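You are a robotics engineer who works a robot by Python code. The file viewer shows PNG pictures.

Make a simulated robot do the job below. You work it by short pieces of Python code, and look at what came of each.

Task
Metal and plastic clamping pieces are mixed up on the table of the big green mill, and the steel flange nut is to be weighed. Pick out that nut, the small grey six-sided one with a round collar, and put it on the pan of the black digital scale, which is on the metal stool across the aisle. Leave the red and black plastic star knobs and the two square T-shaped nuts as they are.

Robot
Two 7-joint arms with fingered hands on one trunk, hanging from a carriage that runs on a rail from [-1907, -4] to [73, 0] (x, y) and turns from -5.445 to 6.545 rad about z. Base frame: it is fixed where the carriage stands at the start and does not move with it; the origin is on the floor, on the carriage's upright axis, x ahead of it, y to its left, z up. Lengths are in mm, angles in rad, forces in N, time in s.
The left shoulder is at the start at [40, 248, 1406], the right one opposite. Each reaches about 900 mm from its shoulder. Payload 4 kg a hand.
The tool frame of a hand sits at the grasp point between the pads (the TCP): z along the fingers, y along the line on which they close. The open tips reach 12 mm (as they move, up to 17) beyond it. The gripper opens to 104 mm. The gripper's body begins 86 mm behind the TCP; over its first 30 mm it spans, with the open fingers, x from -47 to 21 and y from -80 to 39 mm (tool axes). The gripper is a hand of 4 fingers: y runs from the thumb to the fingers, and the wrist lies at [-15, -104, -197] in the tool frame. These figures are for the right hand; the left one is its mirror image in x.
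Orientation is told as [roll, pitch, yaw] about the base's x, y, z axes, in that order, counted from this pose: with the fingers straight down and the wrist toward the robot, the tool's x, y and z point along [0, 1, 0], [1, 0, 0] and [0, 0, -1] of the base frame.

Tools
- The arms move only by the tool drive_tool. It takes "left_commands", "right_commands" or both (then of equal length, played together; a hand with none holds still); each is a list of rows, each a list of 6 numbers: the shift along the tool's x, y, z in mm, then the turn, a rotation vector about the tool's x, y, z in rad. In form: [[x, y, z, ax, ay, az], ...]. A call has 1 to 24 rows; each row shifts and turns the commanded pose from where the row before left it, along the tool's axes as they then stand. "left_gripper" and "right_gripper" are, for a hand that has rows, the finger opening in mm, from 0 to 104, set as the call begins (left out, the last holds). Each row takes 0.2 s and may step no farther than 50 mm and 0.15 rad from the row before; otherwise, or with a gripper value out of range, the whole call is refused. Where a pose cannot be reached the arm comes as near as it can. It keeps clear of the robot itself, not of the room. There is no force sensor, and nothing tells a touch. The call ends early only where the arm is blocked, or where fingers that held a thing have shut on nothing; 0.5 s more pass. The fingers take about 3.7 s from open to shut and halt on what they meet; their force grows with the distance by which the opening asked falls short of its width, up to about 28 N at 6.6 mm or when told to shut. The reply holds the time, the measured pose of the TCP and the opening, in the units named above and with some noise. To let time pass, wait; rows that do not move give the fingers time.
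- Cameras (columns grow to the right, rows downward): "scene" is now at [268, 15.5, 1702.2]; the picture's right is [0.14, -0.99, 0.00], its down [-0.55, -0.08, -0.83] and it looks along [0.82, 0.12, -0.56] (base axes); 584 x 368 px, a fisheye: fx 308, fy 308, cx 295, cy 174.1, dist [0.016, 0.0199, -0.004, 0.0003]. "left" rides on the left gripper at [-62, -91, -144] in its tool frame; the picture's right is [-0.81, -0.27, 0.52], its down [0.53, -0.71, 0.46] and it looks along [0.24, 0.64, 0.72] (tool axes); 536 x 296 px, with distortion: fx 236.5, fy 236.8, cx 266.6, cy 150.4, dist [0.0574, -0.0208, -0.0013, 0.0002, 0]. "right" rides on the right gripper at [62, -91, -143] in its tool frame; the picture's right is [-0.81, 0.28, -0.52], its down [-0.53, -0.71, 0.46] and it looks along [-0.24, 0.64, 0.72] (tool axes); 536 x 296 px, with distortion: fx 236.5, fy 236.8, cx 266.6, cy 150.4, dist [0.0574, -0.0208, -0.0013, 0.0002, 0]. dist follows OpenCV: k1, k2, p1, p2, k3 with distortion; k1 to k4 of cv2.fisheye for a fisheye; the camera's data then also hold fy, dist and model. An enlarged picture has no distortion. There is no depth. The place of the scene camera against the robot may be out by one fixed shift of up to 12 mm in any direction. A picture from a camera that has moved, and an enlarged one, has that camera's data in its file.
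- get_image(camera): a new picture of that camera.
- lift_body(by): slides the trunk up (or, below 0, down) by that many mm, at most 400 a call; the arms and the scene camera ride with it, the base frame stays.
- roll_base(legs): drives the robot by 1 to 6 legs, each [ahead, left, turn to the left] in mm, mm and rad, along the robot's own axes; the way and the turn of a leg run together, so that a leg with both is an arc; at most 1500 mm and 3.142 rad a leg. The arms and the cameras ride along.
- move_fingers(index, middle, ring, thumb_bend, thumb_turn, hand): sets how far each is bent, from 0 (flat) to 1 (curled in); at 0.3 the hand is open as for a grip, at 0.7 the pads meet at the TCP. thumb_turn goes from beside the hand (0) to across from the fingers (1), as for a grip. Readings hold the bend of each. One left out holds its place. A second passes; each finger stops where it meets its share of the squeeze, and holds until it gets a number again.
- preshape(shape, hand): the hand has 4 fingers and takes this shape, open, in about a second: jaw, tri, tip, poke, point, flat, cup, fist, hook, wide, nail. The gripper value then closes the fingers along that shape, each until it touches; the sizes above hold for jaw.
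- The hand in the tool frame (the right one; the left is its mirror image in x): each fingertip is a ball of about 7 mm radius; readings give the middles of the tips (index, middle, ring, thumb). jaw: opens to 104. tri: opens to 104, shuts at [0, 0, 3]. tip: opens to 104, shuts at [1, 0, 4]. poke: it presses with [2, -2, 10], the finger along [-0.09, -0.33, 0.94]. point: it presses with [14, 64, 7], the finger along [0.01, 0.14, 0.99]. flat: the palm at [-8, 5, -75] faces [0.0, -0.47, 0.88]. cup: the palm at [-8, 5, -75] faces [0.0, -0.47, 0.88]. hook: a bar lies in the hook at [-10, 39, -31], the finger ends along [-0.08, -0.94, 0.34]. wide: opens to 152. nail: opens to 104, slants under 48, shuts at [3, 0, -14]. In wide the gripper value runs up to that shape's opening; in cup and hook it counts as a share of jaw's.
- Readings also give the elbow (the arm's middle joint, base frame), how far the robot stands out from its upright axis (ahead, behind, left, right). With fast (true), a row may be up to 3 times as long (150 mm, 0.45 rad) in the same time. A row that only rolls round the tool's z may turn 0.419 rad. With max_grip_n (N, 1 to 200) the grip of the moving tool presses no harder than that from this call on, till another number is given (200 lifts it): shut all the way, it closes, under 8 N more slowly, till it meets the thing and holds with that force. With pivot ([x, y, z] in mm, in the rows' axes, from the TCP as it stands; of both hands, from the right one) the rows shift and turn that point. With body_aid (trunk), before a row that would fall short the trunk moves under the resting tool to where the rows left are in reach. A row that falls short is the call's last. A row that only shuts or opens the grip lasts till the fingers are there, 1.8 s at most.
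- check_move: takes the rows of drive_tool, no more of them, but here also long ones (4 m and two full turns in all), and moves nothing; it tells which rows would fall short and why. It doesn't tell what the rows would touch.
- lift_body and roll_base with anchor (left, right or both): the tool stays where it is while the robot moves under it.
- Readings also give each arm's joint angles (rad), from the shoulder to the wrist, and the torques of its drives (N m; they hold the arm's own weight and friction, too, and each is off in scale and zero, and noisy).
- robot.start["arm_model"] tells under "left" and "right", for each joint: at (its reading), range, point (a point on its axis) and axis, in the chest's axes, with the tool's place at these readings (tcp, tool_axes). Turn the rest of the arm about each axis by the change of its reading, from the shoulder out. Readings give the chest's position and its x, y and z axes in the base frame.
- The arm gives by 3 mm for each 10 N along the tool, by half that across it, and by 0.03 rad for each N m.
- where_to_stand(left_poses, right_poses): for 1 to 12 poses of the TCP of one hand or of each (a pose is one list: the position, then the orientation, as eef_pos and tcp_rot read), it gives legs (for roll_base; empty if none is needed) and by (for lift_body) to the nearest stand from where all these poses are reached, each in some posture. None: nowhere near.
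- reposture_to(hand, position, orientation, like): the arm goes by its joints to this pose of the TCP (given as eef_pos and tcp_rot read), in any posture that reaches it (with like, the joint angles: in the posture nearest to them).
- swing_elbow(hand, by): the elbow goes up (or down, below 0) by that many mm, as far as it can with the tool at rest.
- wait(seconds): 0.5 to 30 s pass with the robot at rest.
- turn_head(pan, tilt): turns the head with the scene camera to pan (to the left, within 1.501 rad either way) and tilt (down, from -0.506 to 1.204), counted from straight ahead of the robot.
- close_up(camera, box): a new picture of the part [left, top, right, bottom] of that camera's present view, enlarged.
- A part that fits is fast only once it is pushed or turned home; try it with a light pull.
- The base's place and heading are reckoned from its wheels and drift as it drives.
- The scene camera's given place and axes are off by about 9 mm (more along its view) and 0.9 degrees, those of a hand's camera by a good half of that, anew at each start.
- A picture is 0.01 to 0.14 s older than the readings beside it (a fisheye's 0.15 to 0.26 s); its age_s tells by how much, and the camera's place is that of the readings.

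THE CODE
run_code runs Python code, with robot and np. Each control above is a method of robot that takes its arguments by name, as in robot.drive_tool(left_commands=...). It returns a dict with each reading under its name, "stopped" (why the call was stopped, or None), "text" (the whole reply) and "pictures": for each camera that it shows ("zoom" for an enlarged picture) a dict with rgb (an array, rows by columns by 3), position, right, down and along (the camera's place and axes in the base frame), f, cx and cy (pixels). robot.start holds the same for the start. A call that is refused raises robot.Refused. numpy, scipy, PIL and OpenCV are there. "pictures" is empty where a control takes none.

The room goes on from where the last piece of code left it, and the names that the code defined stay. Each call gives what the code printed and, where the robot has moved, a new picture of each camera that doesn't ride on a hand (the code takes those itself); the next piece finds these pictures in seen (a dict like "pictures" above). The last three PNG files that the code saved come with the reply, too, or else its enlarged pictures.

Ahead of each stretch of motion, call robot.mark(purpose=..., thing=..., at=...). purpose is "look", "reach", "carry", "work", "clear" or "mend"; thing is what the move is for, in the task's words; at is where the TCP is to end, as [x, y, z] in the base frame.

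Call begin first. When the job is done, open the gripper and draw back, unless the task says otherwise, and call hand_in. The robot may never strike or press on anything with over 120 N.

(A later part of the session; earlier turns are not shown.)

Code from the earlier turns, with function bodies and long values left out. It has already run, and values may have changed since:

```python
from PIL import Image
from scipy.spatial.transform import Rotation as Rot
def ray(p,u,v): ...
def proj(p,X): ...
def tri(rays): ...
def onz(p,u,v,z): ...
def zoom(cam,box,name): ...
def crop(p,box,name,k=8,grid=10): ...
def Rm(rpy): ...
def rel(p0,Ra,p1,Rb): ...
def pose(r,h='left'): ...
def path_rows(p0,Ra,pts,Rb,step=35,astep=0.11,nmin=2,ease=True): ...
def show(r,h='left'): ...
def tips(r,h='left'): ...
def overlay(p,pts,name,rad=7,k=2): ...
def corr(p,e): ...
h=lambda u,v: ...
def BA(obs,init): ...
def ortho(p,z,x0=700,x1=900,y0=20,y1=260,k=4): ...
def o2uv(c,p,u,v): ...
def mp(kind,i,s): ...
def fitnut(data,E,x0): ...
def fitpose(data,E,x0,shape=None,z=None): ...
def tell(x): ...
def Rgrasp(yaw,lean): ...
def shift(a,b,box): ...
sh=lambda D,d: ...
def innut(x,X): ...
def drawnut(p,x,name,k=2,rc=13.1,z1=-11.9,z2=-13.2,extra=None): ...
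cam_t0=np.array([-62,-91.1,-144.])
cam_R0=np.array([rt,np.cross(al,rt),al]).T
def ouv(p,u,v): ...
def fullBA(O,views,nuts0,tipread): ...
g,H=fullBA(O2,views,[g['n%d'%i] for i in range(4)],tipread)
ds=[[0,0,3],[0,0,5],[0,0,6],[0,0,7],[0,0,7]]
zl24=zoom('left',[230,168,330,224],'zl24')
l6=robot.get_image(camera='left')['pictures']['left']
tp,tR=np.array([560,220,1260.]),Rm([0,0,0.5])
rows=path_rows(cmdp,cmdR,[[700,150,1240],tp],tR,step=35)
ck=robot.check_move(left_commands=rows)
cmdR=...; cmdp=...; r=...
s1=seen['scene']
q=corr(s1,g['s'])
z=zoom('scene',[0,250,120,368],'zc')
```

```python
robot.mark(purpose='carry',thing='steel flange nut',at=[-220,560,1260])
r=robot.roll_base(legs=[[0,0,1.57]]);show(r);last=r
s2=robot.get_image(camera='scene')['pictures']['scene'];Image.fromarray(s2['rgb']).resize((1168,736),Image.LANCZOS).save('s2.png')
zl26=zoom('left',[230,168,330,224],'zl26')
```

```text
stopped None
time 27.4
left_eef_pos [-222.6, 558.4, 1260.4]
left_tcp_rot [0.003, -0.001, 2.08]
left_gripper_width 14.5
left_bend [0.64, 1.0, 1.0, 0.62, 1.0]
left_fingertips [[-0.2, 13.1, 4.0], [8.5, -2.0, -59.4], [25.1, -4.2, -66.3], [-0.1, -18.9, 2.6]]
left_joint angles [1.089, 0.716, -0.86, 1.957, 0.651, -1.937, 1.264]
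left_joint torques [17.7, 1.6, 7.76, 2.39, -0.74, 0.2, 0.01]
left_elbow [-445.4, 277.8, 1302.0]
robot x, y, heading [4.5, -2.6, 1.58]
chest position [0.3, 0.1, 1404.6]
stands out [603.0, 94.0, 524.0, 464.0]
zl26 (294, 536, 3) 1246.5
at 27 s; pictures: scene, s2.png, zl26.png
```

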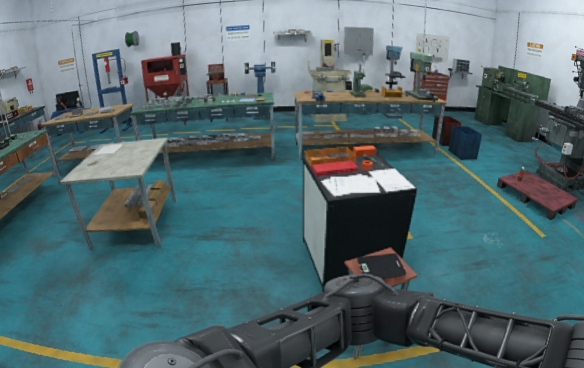

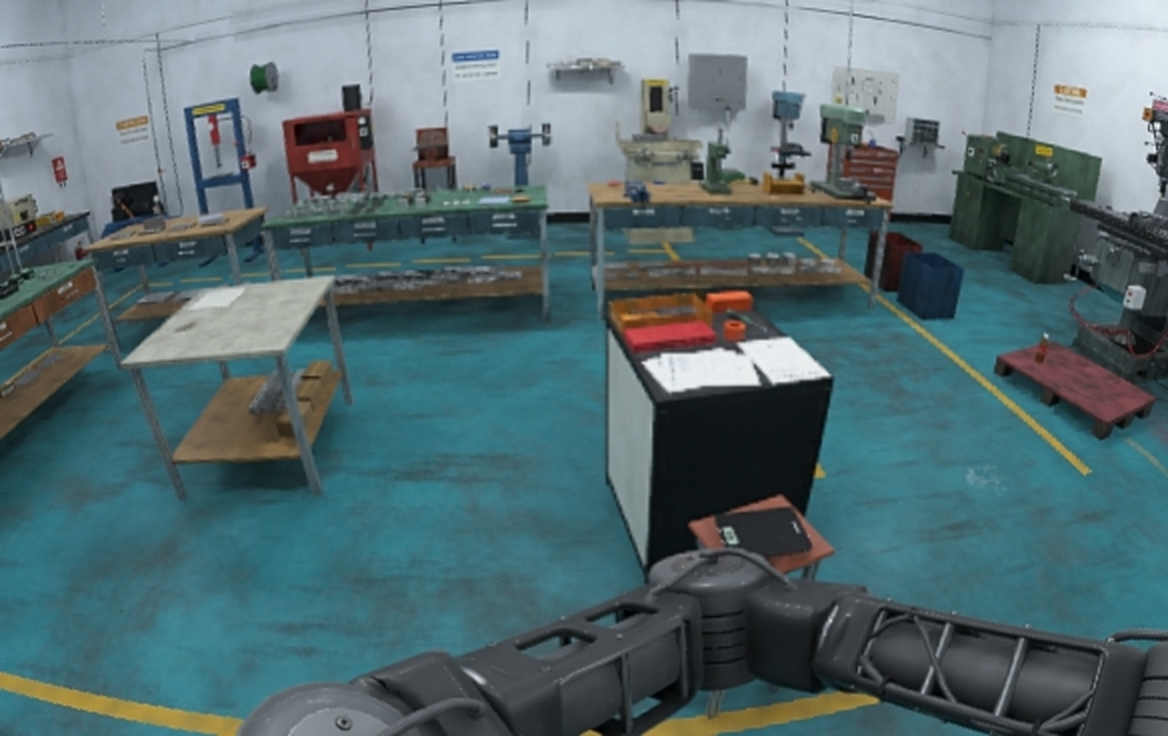

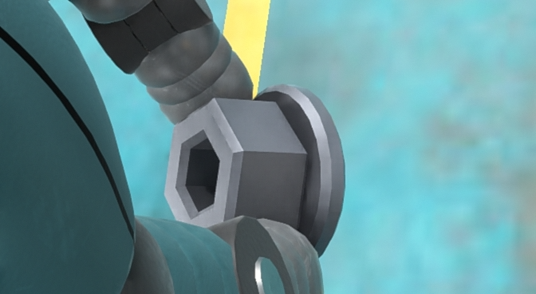

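```python
zc=z
zd=zoom('scene',[335,222,425,312],'zd')
ze=zoom('scene',[270,135,470,368],'ze')
l7=robot.get_image(camera='left')['pictures']['left'];Image.fromarray(l7['rgb']).resize((1072,592),Image.LANCZOS).save('l7.png')
print(zd['position'])
```

```text
zd (584, 584, 3) 1665.2
ze (584, 584, 3) 610.2
[-115.   167.6 1717.8]
at 27 s; pictures: zd.png, ze.png, l7.png
```

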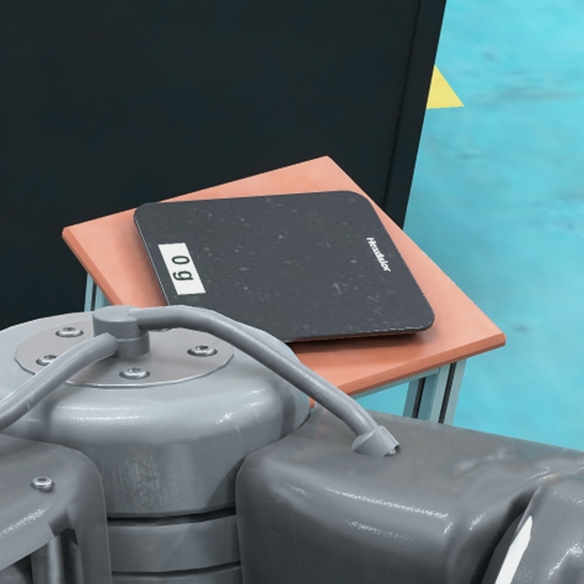

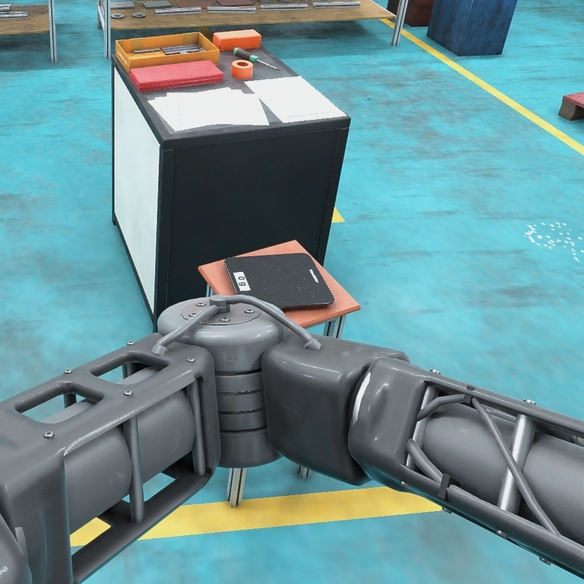

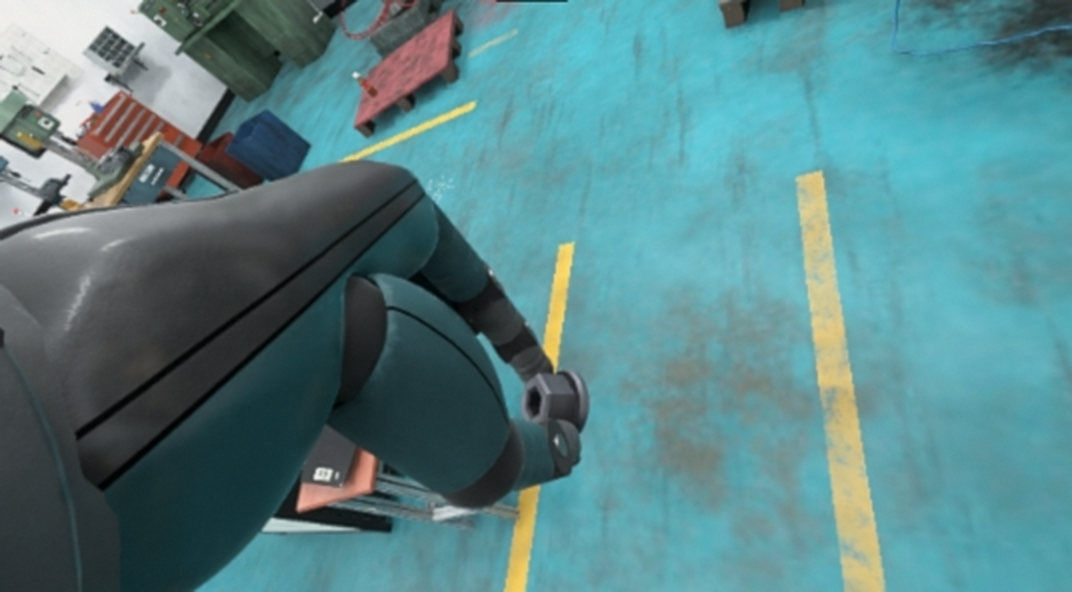

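```python
cs=lambda p:corr(p,g['s']);cl=lambda p:corr(p,g['he'])
zl27=zoom('left',[130,200,270,275],'zl27')
print('stool corner',tri([ray(cs(zd),505,336),ray(cs(zc),209,307)]))
print('logo',tri([ray(cs(zd),378,254),ray(cs(zc),90,355)]))
print('display',tri([ray(cs(zd),181,268),ray(cl(l7),*h(323,474))]))
print('foot',onz(cs(zc),347,507,0),onz(cs(ze),234,505,0))
print('cab floor',onz(cs(ze),113,225,0),onz(cs(ze),153,335,0))
for z in (600,650,700):print(z,[onz(cs(zd),*uv,z) for uv in [(131,203),(362,190),(440,330),(290,265)]])
for z in (800,900,1000):print('cab top',z,[onz(cs(ze),*uv,z) for uv in [(163,142),(350,117),(112,55)]])
d26={'top':{0:(207,105),1:(233,154),4:(164,193),5:(174,126)},'in':{0:(203,130),1:(219.5,162),2:(213.5,208.5),3:(190,219.5),4:(175.5,187.5),5:(181.5,144)},'ch':{0:(214,98.5),1:(243.5,152)},'bot':{0:(276,102.5),1:(307,155)}}
pt=dict(zl24);pt['position']=cam_t0;pt['right'],pt['down'],pt['along']=cam_R0.T
xi=np.r_[H['9'][1].T@(g['n2'][:3]-H['9'][0]),Rot.from_matrix(H['9'][1].T@Rot.from_rotvec(g['n2'][3:]).as_matrix()).as_rotvec()]
xh,rms=fitpose([('l',pt,d26)],{'l':g['he']},xi,g['sh']);axh=Rot.from_rotvec(xh[3:]).as_matrix()[:,2];print(xi[:3],xh[:3],rms,axh.round(3).tolist())
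print(last['trunk travel left (down, up)'])
```

```text
zl27 (294, 536, 3) 920.8
stool corner (array([-1089. ,   802.7,   657.2]), [3.9, 3.9])
logo (array([-1144. ,   712.5,   701.9]), [2.5, 2.5])
display (array([-1196.5,   570.2,   655.9]), [6.5, 6.5])
foot [-1132.5   765.9     0. ] [-1057.1   567.8     0. ]
cab floor [-2235.    358.4     0. ] [-1629.5   440.3    -0. ]
600 [array([-1334.9,   562.9,   600. ]), array([-1334.3,   790.2,   600. ]), array([-1154.5,   789.7,   600. ]), array([-1241.8,   686.6,   600. ])]
650 [array([-1279.9,   544.5,   650. ]), array([-1279.3,   761.6,   650. ]), array([-1107.6,   761.1,   650. ]), array([-1191. ,   662.6,   650. ])]
700 [array([-1224.9,   526.2,   700. ]), array([-1224.4,   733. ,   700. ]), array([-1060.7,   732.5,   700. ]), array([-1140.2,   638.6,   700. ])]
cab top 800 [array([-1598.7,   440.9,   800. ]), array([-1693.1,  1033.4,   800. ]), array([-2246.1,   355.3,   800. ])]
cab top 900 [array([-1435.5,   409.4,   900. ]), array([-1519.5,   936.7,   900. ]), array([-2011.6,   333.3,   900. ])]
cab top 1000 [array([-1272.2,   378. ,  1000. ]), array([-1345.8,   840.1,  1000. ]), array([-1777.1,   311.3,  1000. ])]
[ 2.7 -0.1 -1.5] [ 2.  -2.5 -2. ] 0.390461123902818 [0.509, 0.011, -0.861]
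[-527.0, 236.0]
at 27 s; pictures: zl27.png
```

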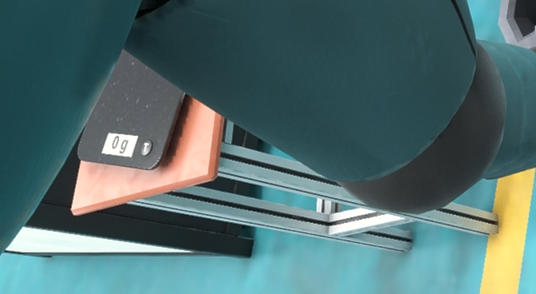

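```python
cmdp,cmdR=pose(last)
for dz in (300,380,450):
  for yaw in (1.3,1.57,1.85,2.08):
    Rp=Rgrasp(yaw,-np.radians(30.6))
    t=robot.check_move(left_commands=path_rows(cmdp,cmdR,[[-222,660,760+dz],[-222,665,670+dz]],Rp))['text'].split('\n')[0]
    print(dz,yaw,(Rp@axh).round(2).tolist(),t[:200])
```

```text
300 1.3 [0.0, 0.01, 1.0] every row is in reach
300 1.57 [0.0, 0.01, 1.0] every row is in reach
300 1.85 [-0.0, 0.01, 1.0] every row is in reach
300 2.08 [-0.01, 0.01, 1.0] every row is in reach
380 1.3 [0.0, 0.01, 1.0] every row is in reach
380 1.57 [0.0, 0.01, 1.0] every row is in reach
380 1.85 [-0.0, 0.01, 1.0] every row is in reach
380 2.08 [-0.01, 0.01, 1.0] every row is in reach
450 1.3 [0.0, 0.01, 1.0] every row is in reach
450 1.57 [0.0, 0.01, 1.0] every row is in reach
450 1.85 [-0.0, 0.01, 1.0] every row is in reach
450 2.08 [-0.01, 0.01, 1.0] every row is in reach
at 27 s; pictures: scene
```

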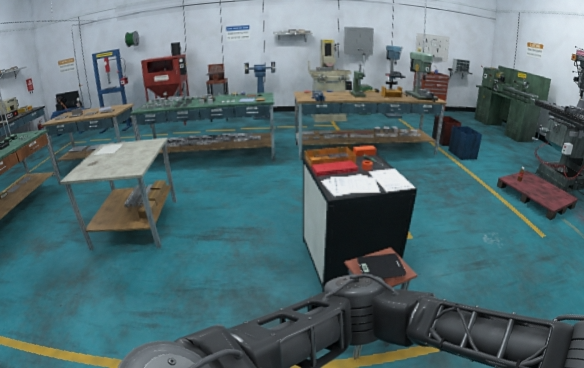

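```python
robot.mark(purpose='carry',thing='steel flange nut',at=[-1172,558,1260])
r=robot.roll_base(legs=[[6.8,950,0]]);show(r);last=r
robot.mark(purpose='look',thing='pan of the black digital scale',at=r['left_eef_pos'])
r=robot.turn_head(pan=0.4,tilt=1.05);last=r
l8=robot.get_image(camera='left')['pictures']['left'];Image.fromarray(l8['rgb']).resize((1072,592),Image.LANCZOS).save('l8.png')
r8=robot.get_image(camera='right')['pictures']['right'];Image.fromarray(r8['rgb']).resize((1072,592),Image.LANCZOS).save('r8.png')
```

```text
stopped None
time 32.5
left_eef_pos [-1177.6, 557.9, 1258.7]
left_tcp_rot [0.005, 0.001, 2.073]
left_gripper_width 14.6
left_bend [0.64, 1.0, 1.0, 0.62, 1.0]
left_fingertips [[-0.2, 13.1, 4.0], [8.5, -2.0, -59.4], [25.1, -4.2, -66.3], [-0.1, -18.9, 2.6]]
left_joint angles [1.089, 0.716, -0.86, 1.957, 0.651, -1.937, 1.264]
left_joint torques [17.64, 1.85, 8.01, 2.55, -0.77, 0.12, 0.03]
left_elbow [-1404.1, 278.1, 1305.8]
robot x, y, heading [-957.0, -1.0, 1.575]
chest position [-956.8, -1.7, 1406.4]
stands out [603.0, 94.0, 523.0, 465.0]
at 34 s; pictures: scene, l8.png, r8.png
```

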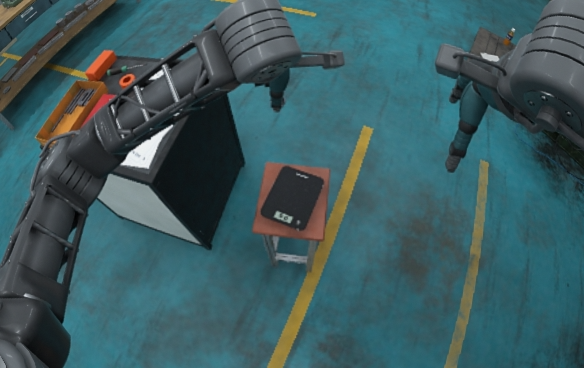

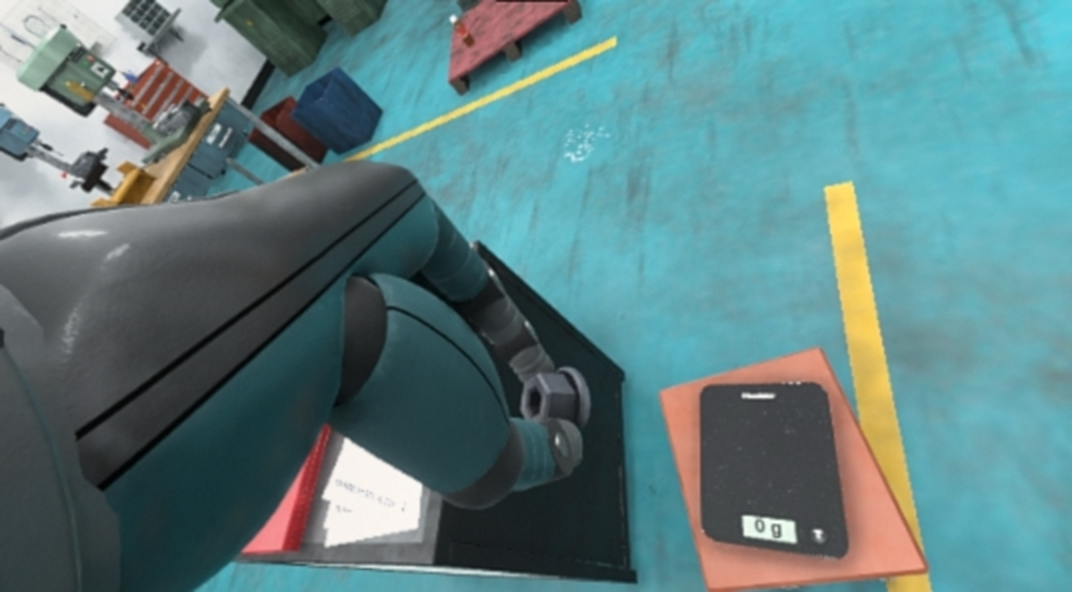

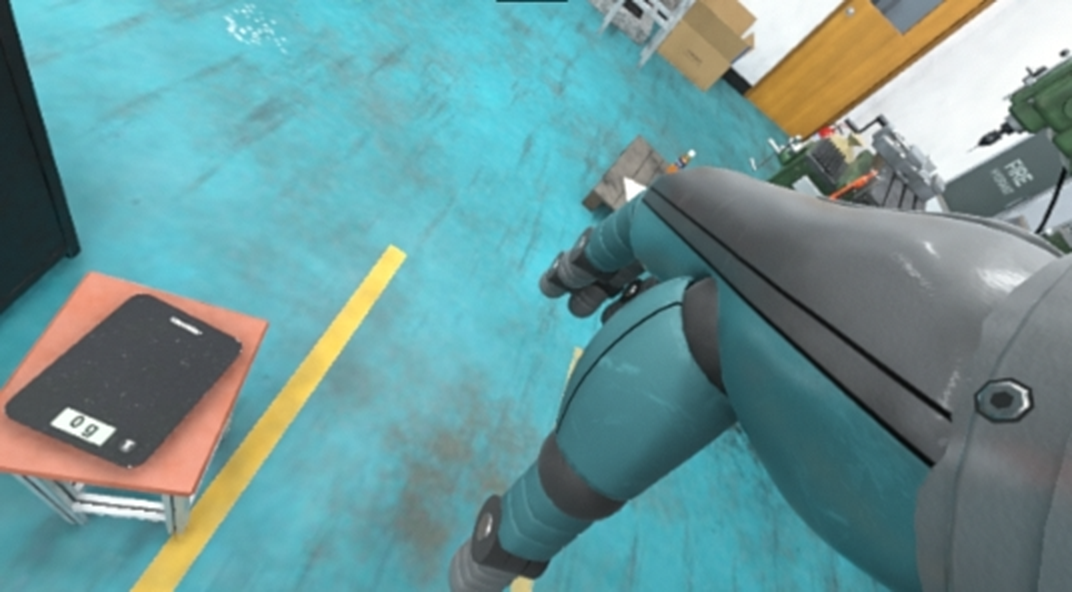

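```python
a_l=zoom('left',[335,180,445,290],'a_l');a_r=zoom('right',[0,135,135,245],'a_r');a_s=zoom('scene',[248,153,338,243],'a_s')
print(tri([ray(cl(l8),*h(769,529)),ray(corr(r8,g['r']),*h(83,427))]),tri([ray(cl(l8),*h(758,396)),ray(corr(r8,g['r']),*h(185,325))]))
robot.mark(purpose='carry',thing='steel flange nut',at=[-1175,660,690])
r=robot.lift_body(by=-340);show(r);last=r
l9=robot.get_image(camera='left')['pictures']['left'];Image.fromarray(l9['rgb']).resize((1072,592),Image.LANCZOS).save('l9.png')
Image.fromarray(np.vstack([a_l['rgb'],a_r['rgb']])).resize((1072,1176),Image.BICUBIC).save('a_lr.png')
```

```text
a_l (294, 536, 3) 643.0
a_r (294, 536, 3) 644.0
a_s (584, 584, 3) 1953.9
(array([-1199.5,   577.5,   655.5]), [2.1, 2.1]) (array([-1201.9,   754.1,   657.8]), [2.6, 2.6])
stopped None
time 38.9
left_eef_pos [-1178.3, 557.4, 919.9]
left_tcp_rot [0.005, 0.001, 2.073]
left_gripper_width 14.6
left_bend [0.64, 1.0, 1.0, 0.62, 1.0]
left_fingertips [[-0.2, 13.1, 4.0], [8.5, -2.0, -59.4], [25.1, -4.2, -66.3], [-0.1, -18.9, 2.6]]
left_joint angles [1.089, 0.716, -0.86, 1.955, 0.651, -1.937, 1.262]
left_joint torques [16.73, 2.54, 7.6, 2.84, -0.7, 0.33, 0.07]
left_elbow [-1399.6, 277.4, 961.0]
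robot x, y, heading [-957.3, -1.0, 1.575]
chest position [-957.8, -2.6, 1066.2]
stands out [603.0, 94.0, 524.0, 464.0]
at 39 s; pictures: scene, a_s.png, l9.png, a_lr.png
```

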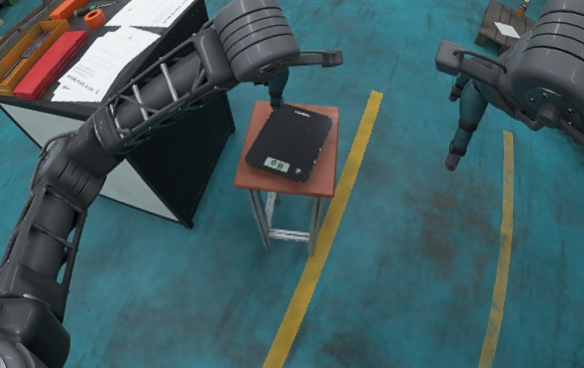

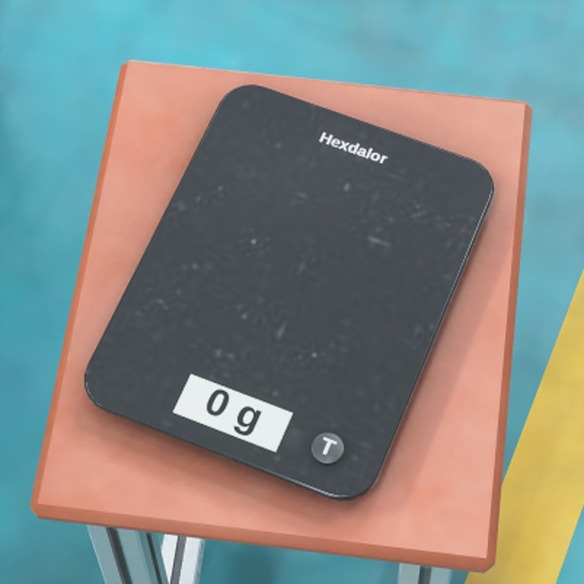

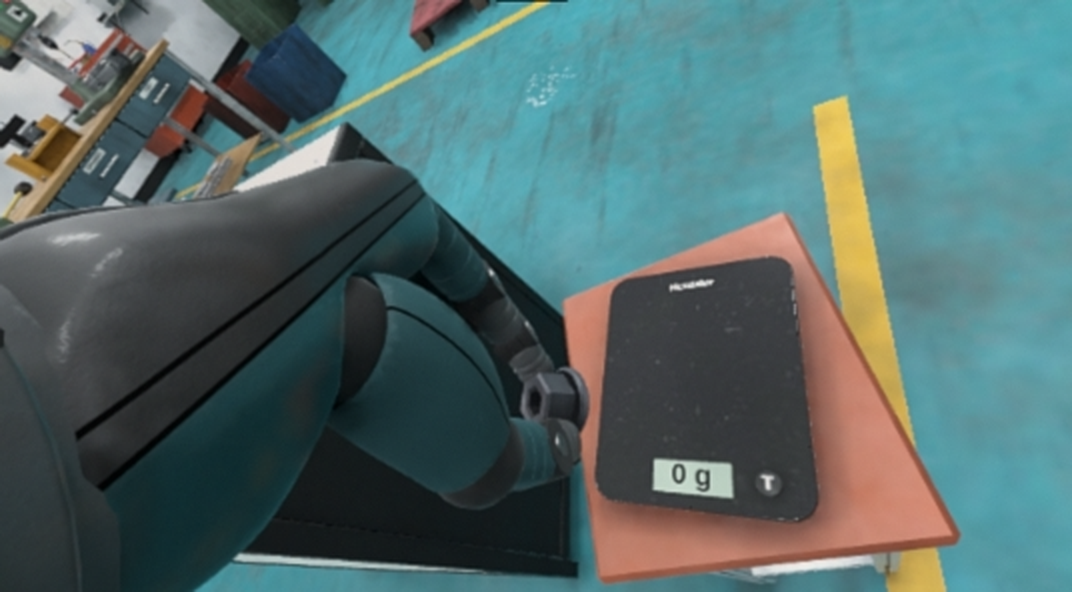

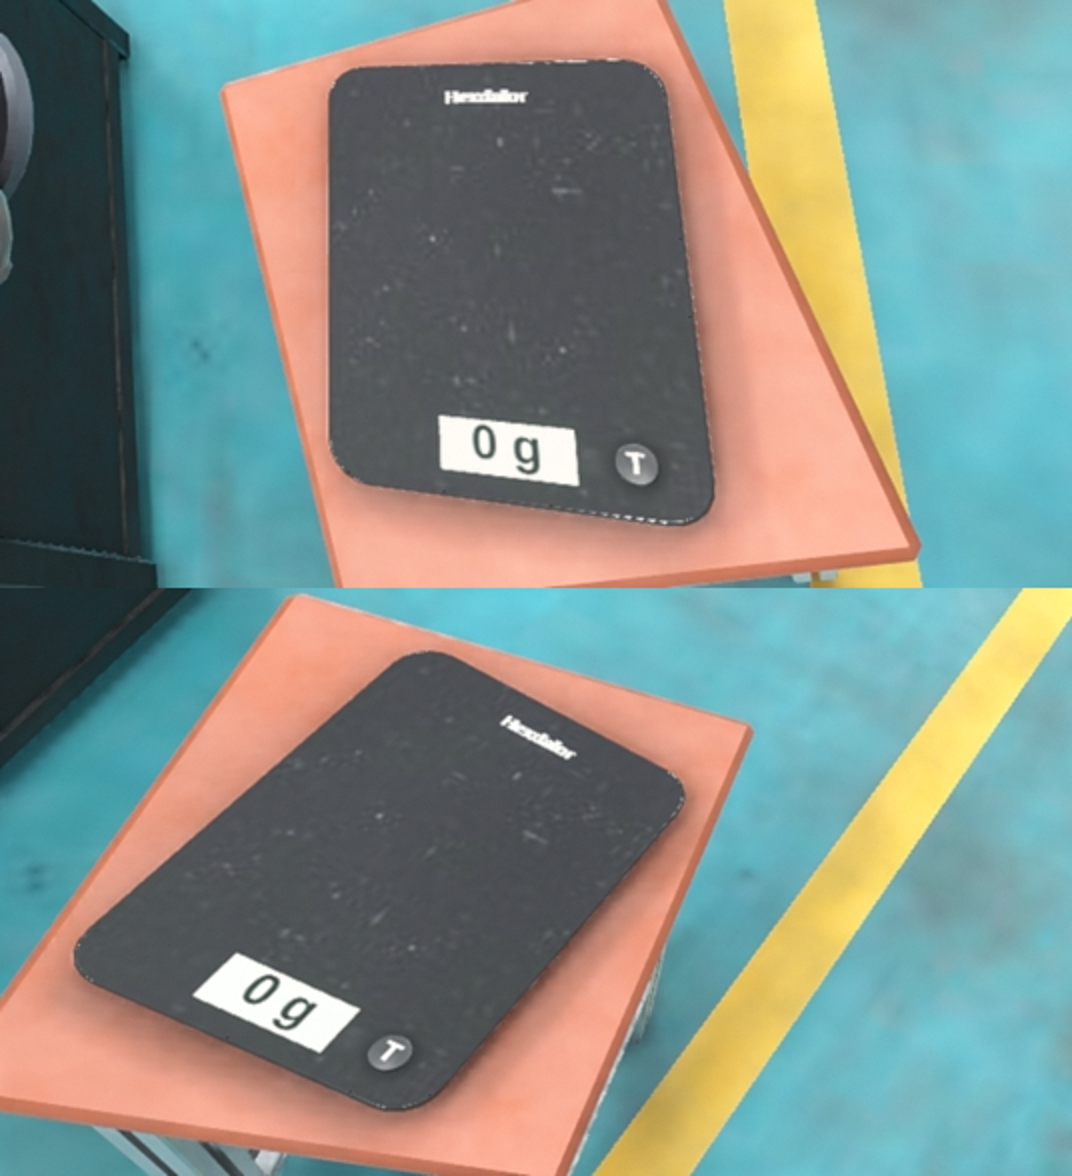

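```python
b_l=zoom('left',[295,125,415,262],'b_l')
r9=robot.get_image(camera='right')['pictures']['right']
print(proj(corr(r9,g['r']),[[-1199,577,656],[-1202,754,657]]))
b_r=zoom('right',[0,35,130,150],'b_r')
b_s=zoom('scene',[238,92,340,194],'b_s')
Image.fromarray(np.vstack([b_l['rgb'],b_r['rgb']])).resize((1072,1176),Image.BICUBIC).save('b_lr.png')
```

```text
b_l (294, 536, 3) 511.7
[[  8.5 155.5]
 [ 90.5  93.6]]
b_r (294, 536, 3) 618.8
b_s (584, 584, 3) 1708.7
at 39 s; pictures: b_r.png, b_s.png, b_lr.png
```

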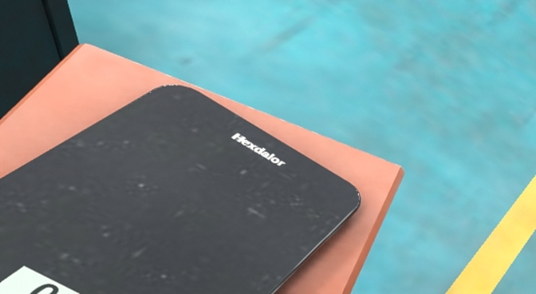

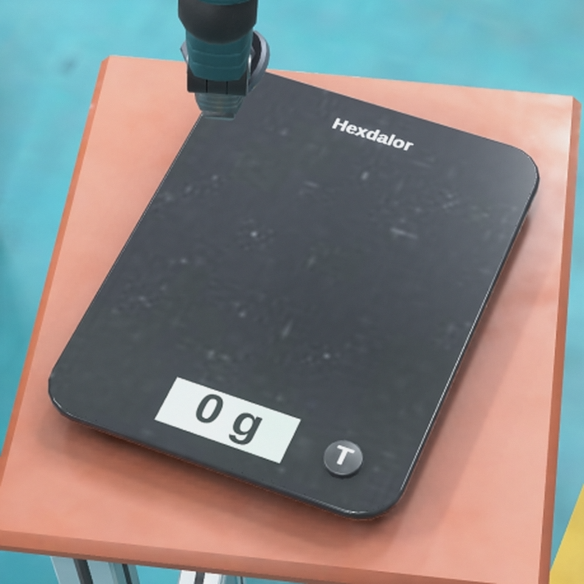

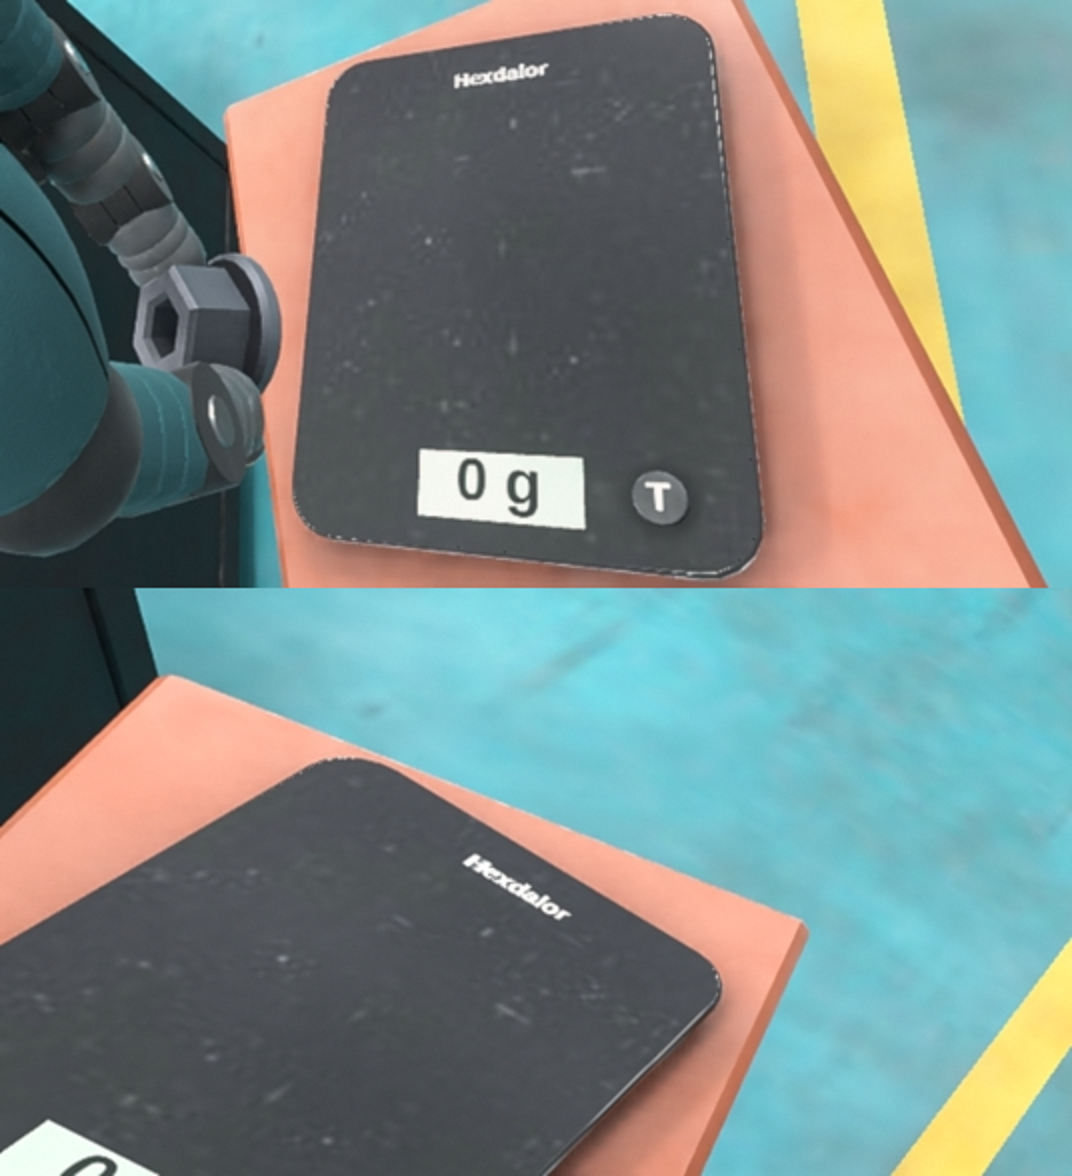

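```python
cr=lambda p:corr(p,g['r']);h2=lambda u,v:h(u,v-588)
F={'dotA':[h(432,239),h2(380,816),h(429,241),h2(282,959)],'dotB':[h(562,350),h2(411,947),h(574,360),h2(327,1141)],'dotC':[h(500,142),h2(521,767),h(513,123),h2(486,932)],'dispTL':[h(439,416),h2(238,953),h(420,449),h2(48,1120)]}
PF={}
for k,v in F.items():
    R=[ray(p,*uv) for p,uv in zip([cl(a_l),cr(a_r),cl(b_l),cr(b_r)],v)]
    PF[k]=tri(R)[0];print(k,tri(R),tri(R[2:]),tri([R[0],R[2]]))
zp=np.mean([v[2] for v in PF.values()])
cor=np.array([onz(cl(b_l),*h(*uv),zp) for uv in [(331,68),(710,8),(768,580),(290,536)]]);print(cor,cor.mean(0))
pc=cor.mean(0)+[0,8,0]
Rp=Rgrasp(1.8,-np.radians(30.6))
nb=xh[:3]-axh*15
place=pc-Rp@nb;print('place',place)
tp=place+[0,0,35]
cmdp,cmdR=pose(last)
rows=path_rows(cmdp,cmdR,[[tp[0],tp[1]-10,830],tp],Rp,step=35)
ck=robot.check_move(left_commands=rows+[list(Rp.T@[0,0,-45])+[0,0,0]]);print(len(rows),ck['text'])
if ck['text'].startswith('every row') and 648<zp<668:
    robot.mark(purpose='carry',thing='steel flange nut',at=place.round(1).tolist())
    r=robot.drive_tool(left_commands=rows);show(r);last=r;cmdp,cmdR=tp,Rp
    l10=robot.get_image(camera='left')['pictures']['left'];Image.fromarray(l10['rgb']).resize((1072,592),Image.LANCZOS).save('l10.png')
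    c_r=zoom('right',[0,75,130,175],'c_r')
```

```text
dotA (array([-1228.9,   676.2,   657.9]), [3.3, 3.0, 1.4, 1.9]) (array([-1230.8,   678.4,   654. ]), [1.6, 1.6]) (array([-1230. ,   673.9,   659.6]), [1.0, 1.0])
dotB (array([-1171.1,   625.4,   657.3]), [3.1, 2.6, 1.3, 2.0]) (array([-1171.5,   626.1,   656.4]), [1.6, 1.6]) (array([-1172. ,   622.9,   660.4]), [0.9, 0.9])
dotC (array([-1195. ,   731.7,   654.1]), [4.5, 5.3, 1.9, 1.0]) (array([-1196.3,   733. ,   650.9]), [1.4, 1.4]) (array([-1193.9,   725. ,   662.3]), [0.7, 0.7])
dispTL (array([-1227.8,   588.9,   660.4]), [3.4, 3.3, 1.7, 1.9]) (array([-1228.8,   589.7,   658.7]), [1.7, 1.7]) (array([-1229.8,   587.3,   660. ]), [0.9, 0.9])
[[-1283.9   770.5   657.4]
 [-1115.3   770.8   657.4]
 [-1115.    554.3   657.4]
 [-1282.8   551.7   657.4]] [-1199.2   661.8   657.4]
place [-1199.2   672.6   669.7]
10 every row is in reach
left fingertips at the last pose, as now bent (base frame): [[-1203.0, 685.0, 656.0], [-1176.0, 676.0, 714.0], [-1186.0, 672.0, 729.0], [-1196.0, 655.0, 656.0]]
stopped None
time 41.4
left_eef_pos [-1198.1, 673.1, 703.6]
left_tcp_rot [0.532, -0.005, 1.799]
left_gripper_width 14.6
left_bend [0.64, 1.0, 1.0, 0.62, 1.0]
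left_fingertips [[-0.2, 13.1, 4.0], [8.5, -2.0, -59.4], [25.1, -4.2, -66.3], [-0.1, -18.9, 2.6]]
left_joint angles [1.079, 0.403, -1.283, 1.194, 0.305, -1.501, 0.862]
left_joint torques [20.95, -0.25, 7.34, 3.49, -0.88, -0.05, -0.04]
left_elbow [-1306.3, 313.3, 928.3]
robot x, y, heading [-957.3, -1.0, 1.575]
chest position [-956.7, -2.1, 1065.5]
stands out [727.0, 94.0, 428.0, 465.0]
c_r (294, 536, 3) 708.7
at 41 s; pictures: scene, l10.png, c_r.png
```

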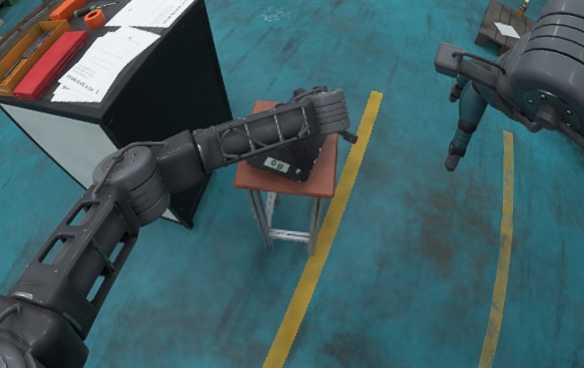

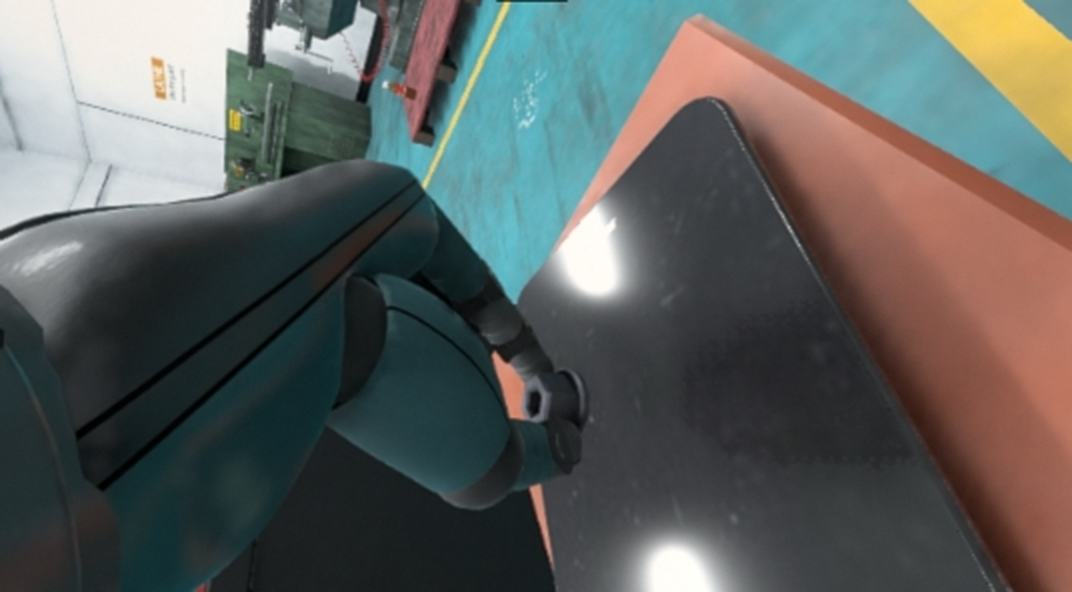

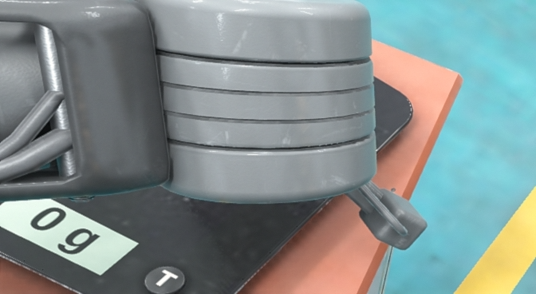

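```python
c_l=zoom('left',[250,130,400,275],'c_l')
print({k:(proj(cl(c_l),v)[0]+.5)*2 for k,v in PF.items()})
im=np.clip((c_l['rgb'].astype(float)-30)*2,0,255).astype(np.uint8)
Image.fromarray(im).resize((1072,588),Image.BICUBIC).save('c_l.png')
```

```text
c_l (294, 536, 3) 484.3
{'dotA': array([424.1, 321.2]), 'dotB': array([711.7, 516.3]), 'dotC': array([468.1,  36.7]), 'dispTL': array([525.8, 799.5])}
at 41 s; pictures: c_l.png
```

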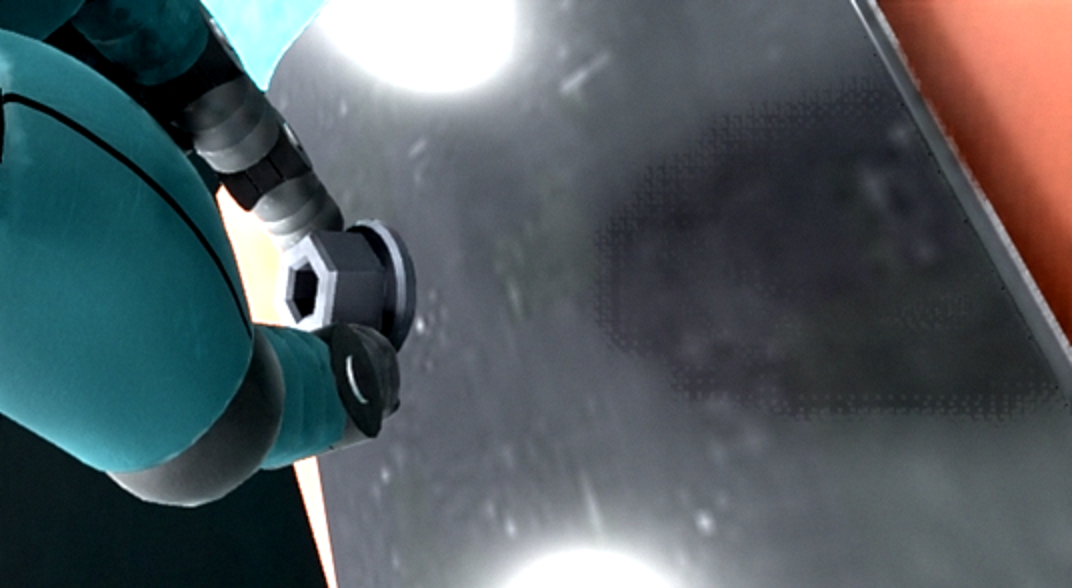

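```python
zs_=[]
for k,uv in [('dotA',h(420,327)),('dotB',h(705,521))]:
    X,e=tri([ray(cl(b_l),*F[k][2]),ray(cl(c_l),*uv)]);print(k,X,e,tri([ray(cl(a_l),*F[k][0]),ray(cl(b_l),*F[k][2]),ray(cr(b_r),*F[k][3]),ray(cl(c_l),*uv)]));zs_.append(X[2])
Rc=np.array([c_l['right'],c_l['down'],c_l['along']]).T@cam_R0.T
pc_=c_l['position']-Rc@cam_t0
gap=(pc_+Rc@nb)[2]-np.mean(zs_);print(pc_,'gap',gap)
if 28<gap<40:
    robot.mark(purpose='carry',thing='steel flange nut',at=(cmdp-[0,0,gap]).round(1).tolist())
    rows=[list(cmdR.T@np.array([0,0,-gap*a]))+[0,0,0] for a in [.2,.27,.23,.15,.1,.05]]
    r=robot.drive_tool(left_commands=rows);show(r);last=r;cmdp=cmdp-[0,0,gap]
    d_l=zoom('left',[250,130,400,275],'d_l');Image.fromarray(np.clip((d_l['rgb'].astype(float)-30)*2,0,255).astype(np.uint8)).resize((1072,588),Image.BICUBIC).save('d_l.png')
    d_l2=zoom('left',[230,168,330,224],'d_l2')
    d_r=zoom('right',[0,75,130,175],'d_r')
```

```text
dotA [-1229.5   675.    658.9] [0.1, 0.1] (array([-1229.3,   675.2,   659. ]), [2.3, 0.4, 2.8, 0.1])
dotB [-1172.    624.6   657.8] [0.4, 0.4] (array([-1171.6,   624.6,   658.5]), [2.3, 0.6, 2.7, 0.3])
[-1199.8   674.    704.1] gap 33.46611928811092
stopped None
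time 42.9
left_eef_pos [-1198.4, 673.5, 671.6]
left_tcp_rot [0.532, -0.005, 1.801]
left_gripper_width 14.7
left_bend [0.64, 1.0, 1.0, 0.62, 1.0]
left_fingertips [[-0.2, 13.1, 4.0], [8.5, -2.0, -59.4], [25.1, -4.2, -66.3], [-0.1, -18.9, 2.6]]
left_joint angles [1.042, 0.37, -1.293, 1.122, 0.274, -1.443, 0.885]
left_joint torques [19.94, -0.13, 6.37, 3.42, -0.5, 0.11, 0.11]
left_elbow [-1294.3, 309.7, 914.0]
robot x, y, heading [-957.3, -1.0, 1.575]
chest position [-957.0, -1.9, 1065.5]
stands out [727.0, 94.0, 417.0, 464.0]
d_l (294, 536, 3) 484.3
d_l2 (294, 536, 3) 1246.5
d_r (294, 536, 3) 708.7
at 43 s; pictures: scene, d_l.png, d_l2.png, d_r.png
```

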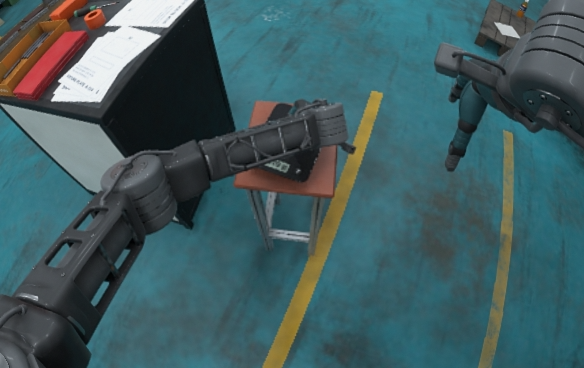

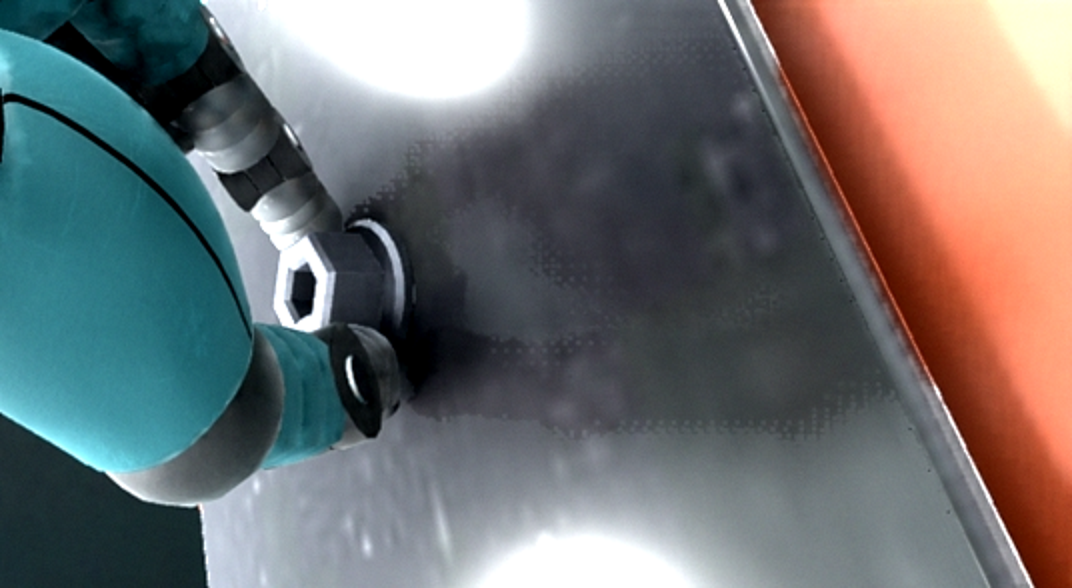

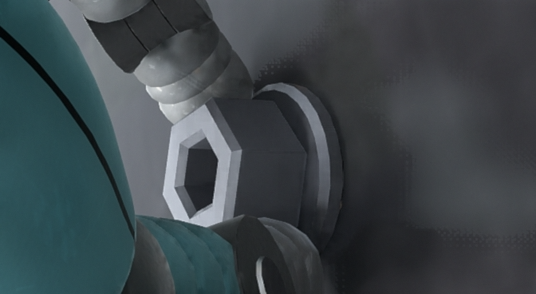

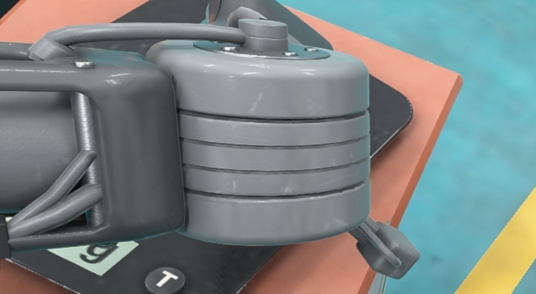

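```python
d_s=zoom('scene',[238,110,328,200],'d_s')
Rc=np.array([d_l['right'],d_l['down'],d_l['along']]).T@cam_R0.T
pc_=d_l['position']-Rc@cam_t0
print('gap',(pc_+Rc@nb)[2]-np.mean(zs_))
X=onz(cl(c_l),*h(511,527),658.4);print(X,onz(cl(d_l),*h(367,545),658.4),tri([ray(cl(c_l),*h(511,527)),ray(cl(d_l),*h(367,545))]))
```

```text
d_s (584, 584, 3) 1953.9
gap 0.9987435305250756
[-1216.4   631.5   658.4] [-1216.9   631.1   658.4] (array([-1215.2,   631.2,   659.5]), [0.2, 0.2])
at 43 s; pictures: d_s.png
```

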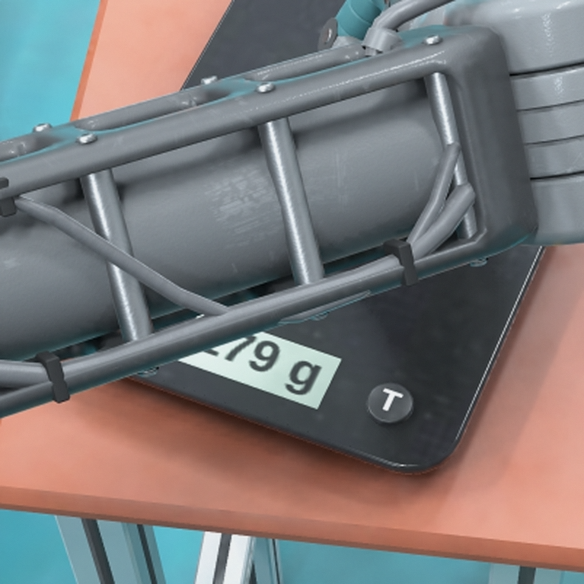

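```python
tp,tR=np.array([-1235,590,880.]),Rm([0,0,1.8])
robot.mark(purpose='clear',thing='steel flange nut',at=tp.tolist())
r=robot.drive_tool(left_commands=[[0,0,0,0,0,0]],left_gripper=44);show(r);last=r
e_l=zoom('left',[215,150,345,262],'e_l')
rows=path_rows(cmdp,cmdR,[cmdp+[0,0,130],tp],tR,step=35)
ck=robot.check_move(left_commands=rows);print(ck['text'])
if r['left_gripper_width']>36 and ck['text'].startswith('every row'):
    r=robot.drive_tool(left_commands=rows,left_gripper=80);show(r);last=r
    e_s=zoom('scene',[238,92,340,194],'e_s')
    e_r=zoom('right',[0,75,130,175],'e_r')
```

```text
stopped None
time 44.4
left_eef_pos [-1198.5, 673.7, 670.6]
left_tcp_rot [0.532, -0.005, 1.801]
left_gripper_width 45.5
left_bend [0.53, 0.93, 0.95, 0.53, 1.0]
left_fingertips [[0.1, 28.5, 4.0], [7.9, -4.0, -47.6], [25.2, -6.6, -56.1], [0.3, -30.1, 3.5]]
left_joint angles [1.042, 0.37, -1.293, 1.122, 0.274, -1.442, 0.885]
left_joint torques [20.93, -0.03, 6.58, 3.81, -0.86, 0.04, 0.05]
left_elbow [-1294.3, 309.7, 914.0]
robot x, y, heading [-957.3, -1.0, 1.575]
chest position [-956.8, -2.0, 1065.5]
stands out [732.0, 94.0, 417.0, 465.0]
e_l (294, 536, 3) 626.8
every row is in reach
left fingertips at the last pose, as now bent (base frame): [[-1241.0, 618.0, 875.0], [-1241.0, 584.0, 927.0], [-1257.0, 577.0, 935.0], [-1227.0, 561.0, 876.0]]
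stopped None
time 46.7
left_eef_pos [-1233.8, 590.4, 878.8]
left_tcp_rot [0.0, -0.002, 1.802]
left_gripper_width 78.1
left_bend [0.39, 0.93, 0.95, 0.39, 0.99]
left_fingertips [[-0.1, 47.5, 3.3], [8.1, -4.2, -47.3], [24.8, -6.8, -55.7], [0.4, -47.2, 3.4]]
left_joint angles [1.025, 0.913, -0.869, 1.885, 0.777, -1.543, 0.96]
left_joint torques [16.64, 3.98, 9.12, 2.31, -0.56, 0.34, 0.03]
left_elbow [-1448.8, 232.6, 970.5]
robot x, y, heading [-957.3, -1.0, 1.575]
chest position [-956.8, -2.0, 1065.6]
stands out [653.0, 94.0, 573.0, 465.0]
e_s (584, 584, 3) 1708.7
e_r (294, 536, 3) 708.7
at 47 s; pictures: scene, e_l.png, e_s.png, e_r.png
```

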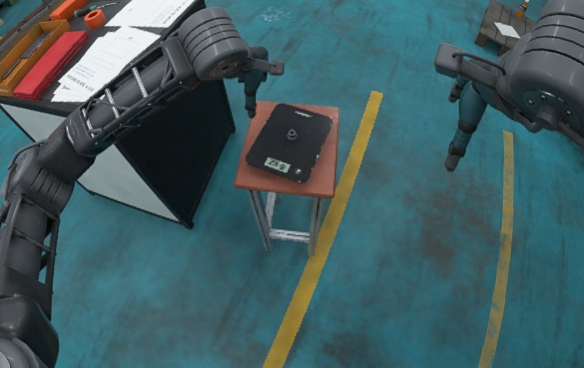

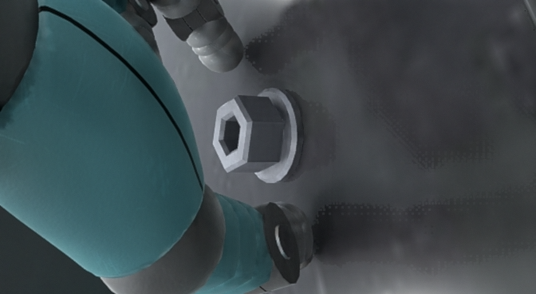

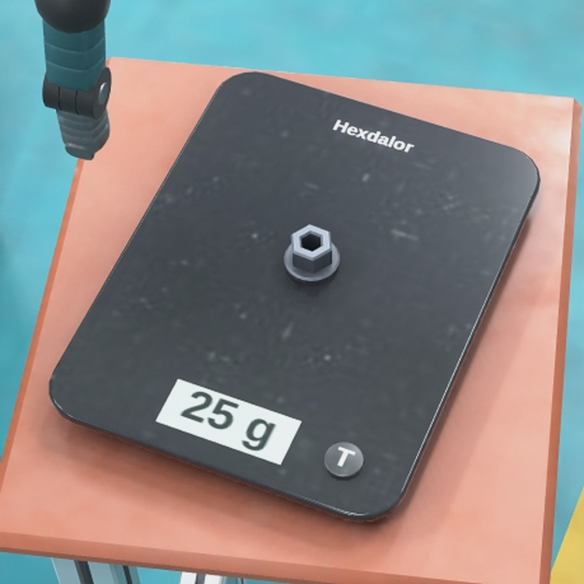

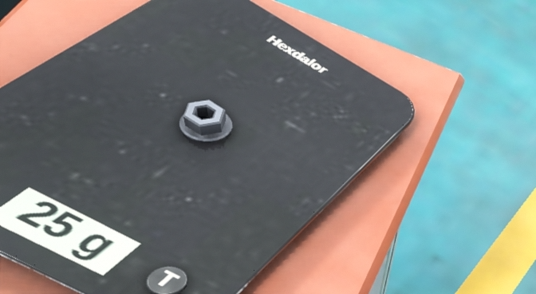

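Request:
hand_in()

```text
Handed in.
```

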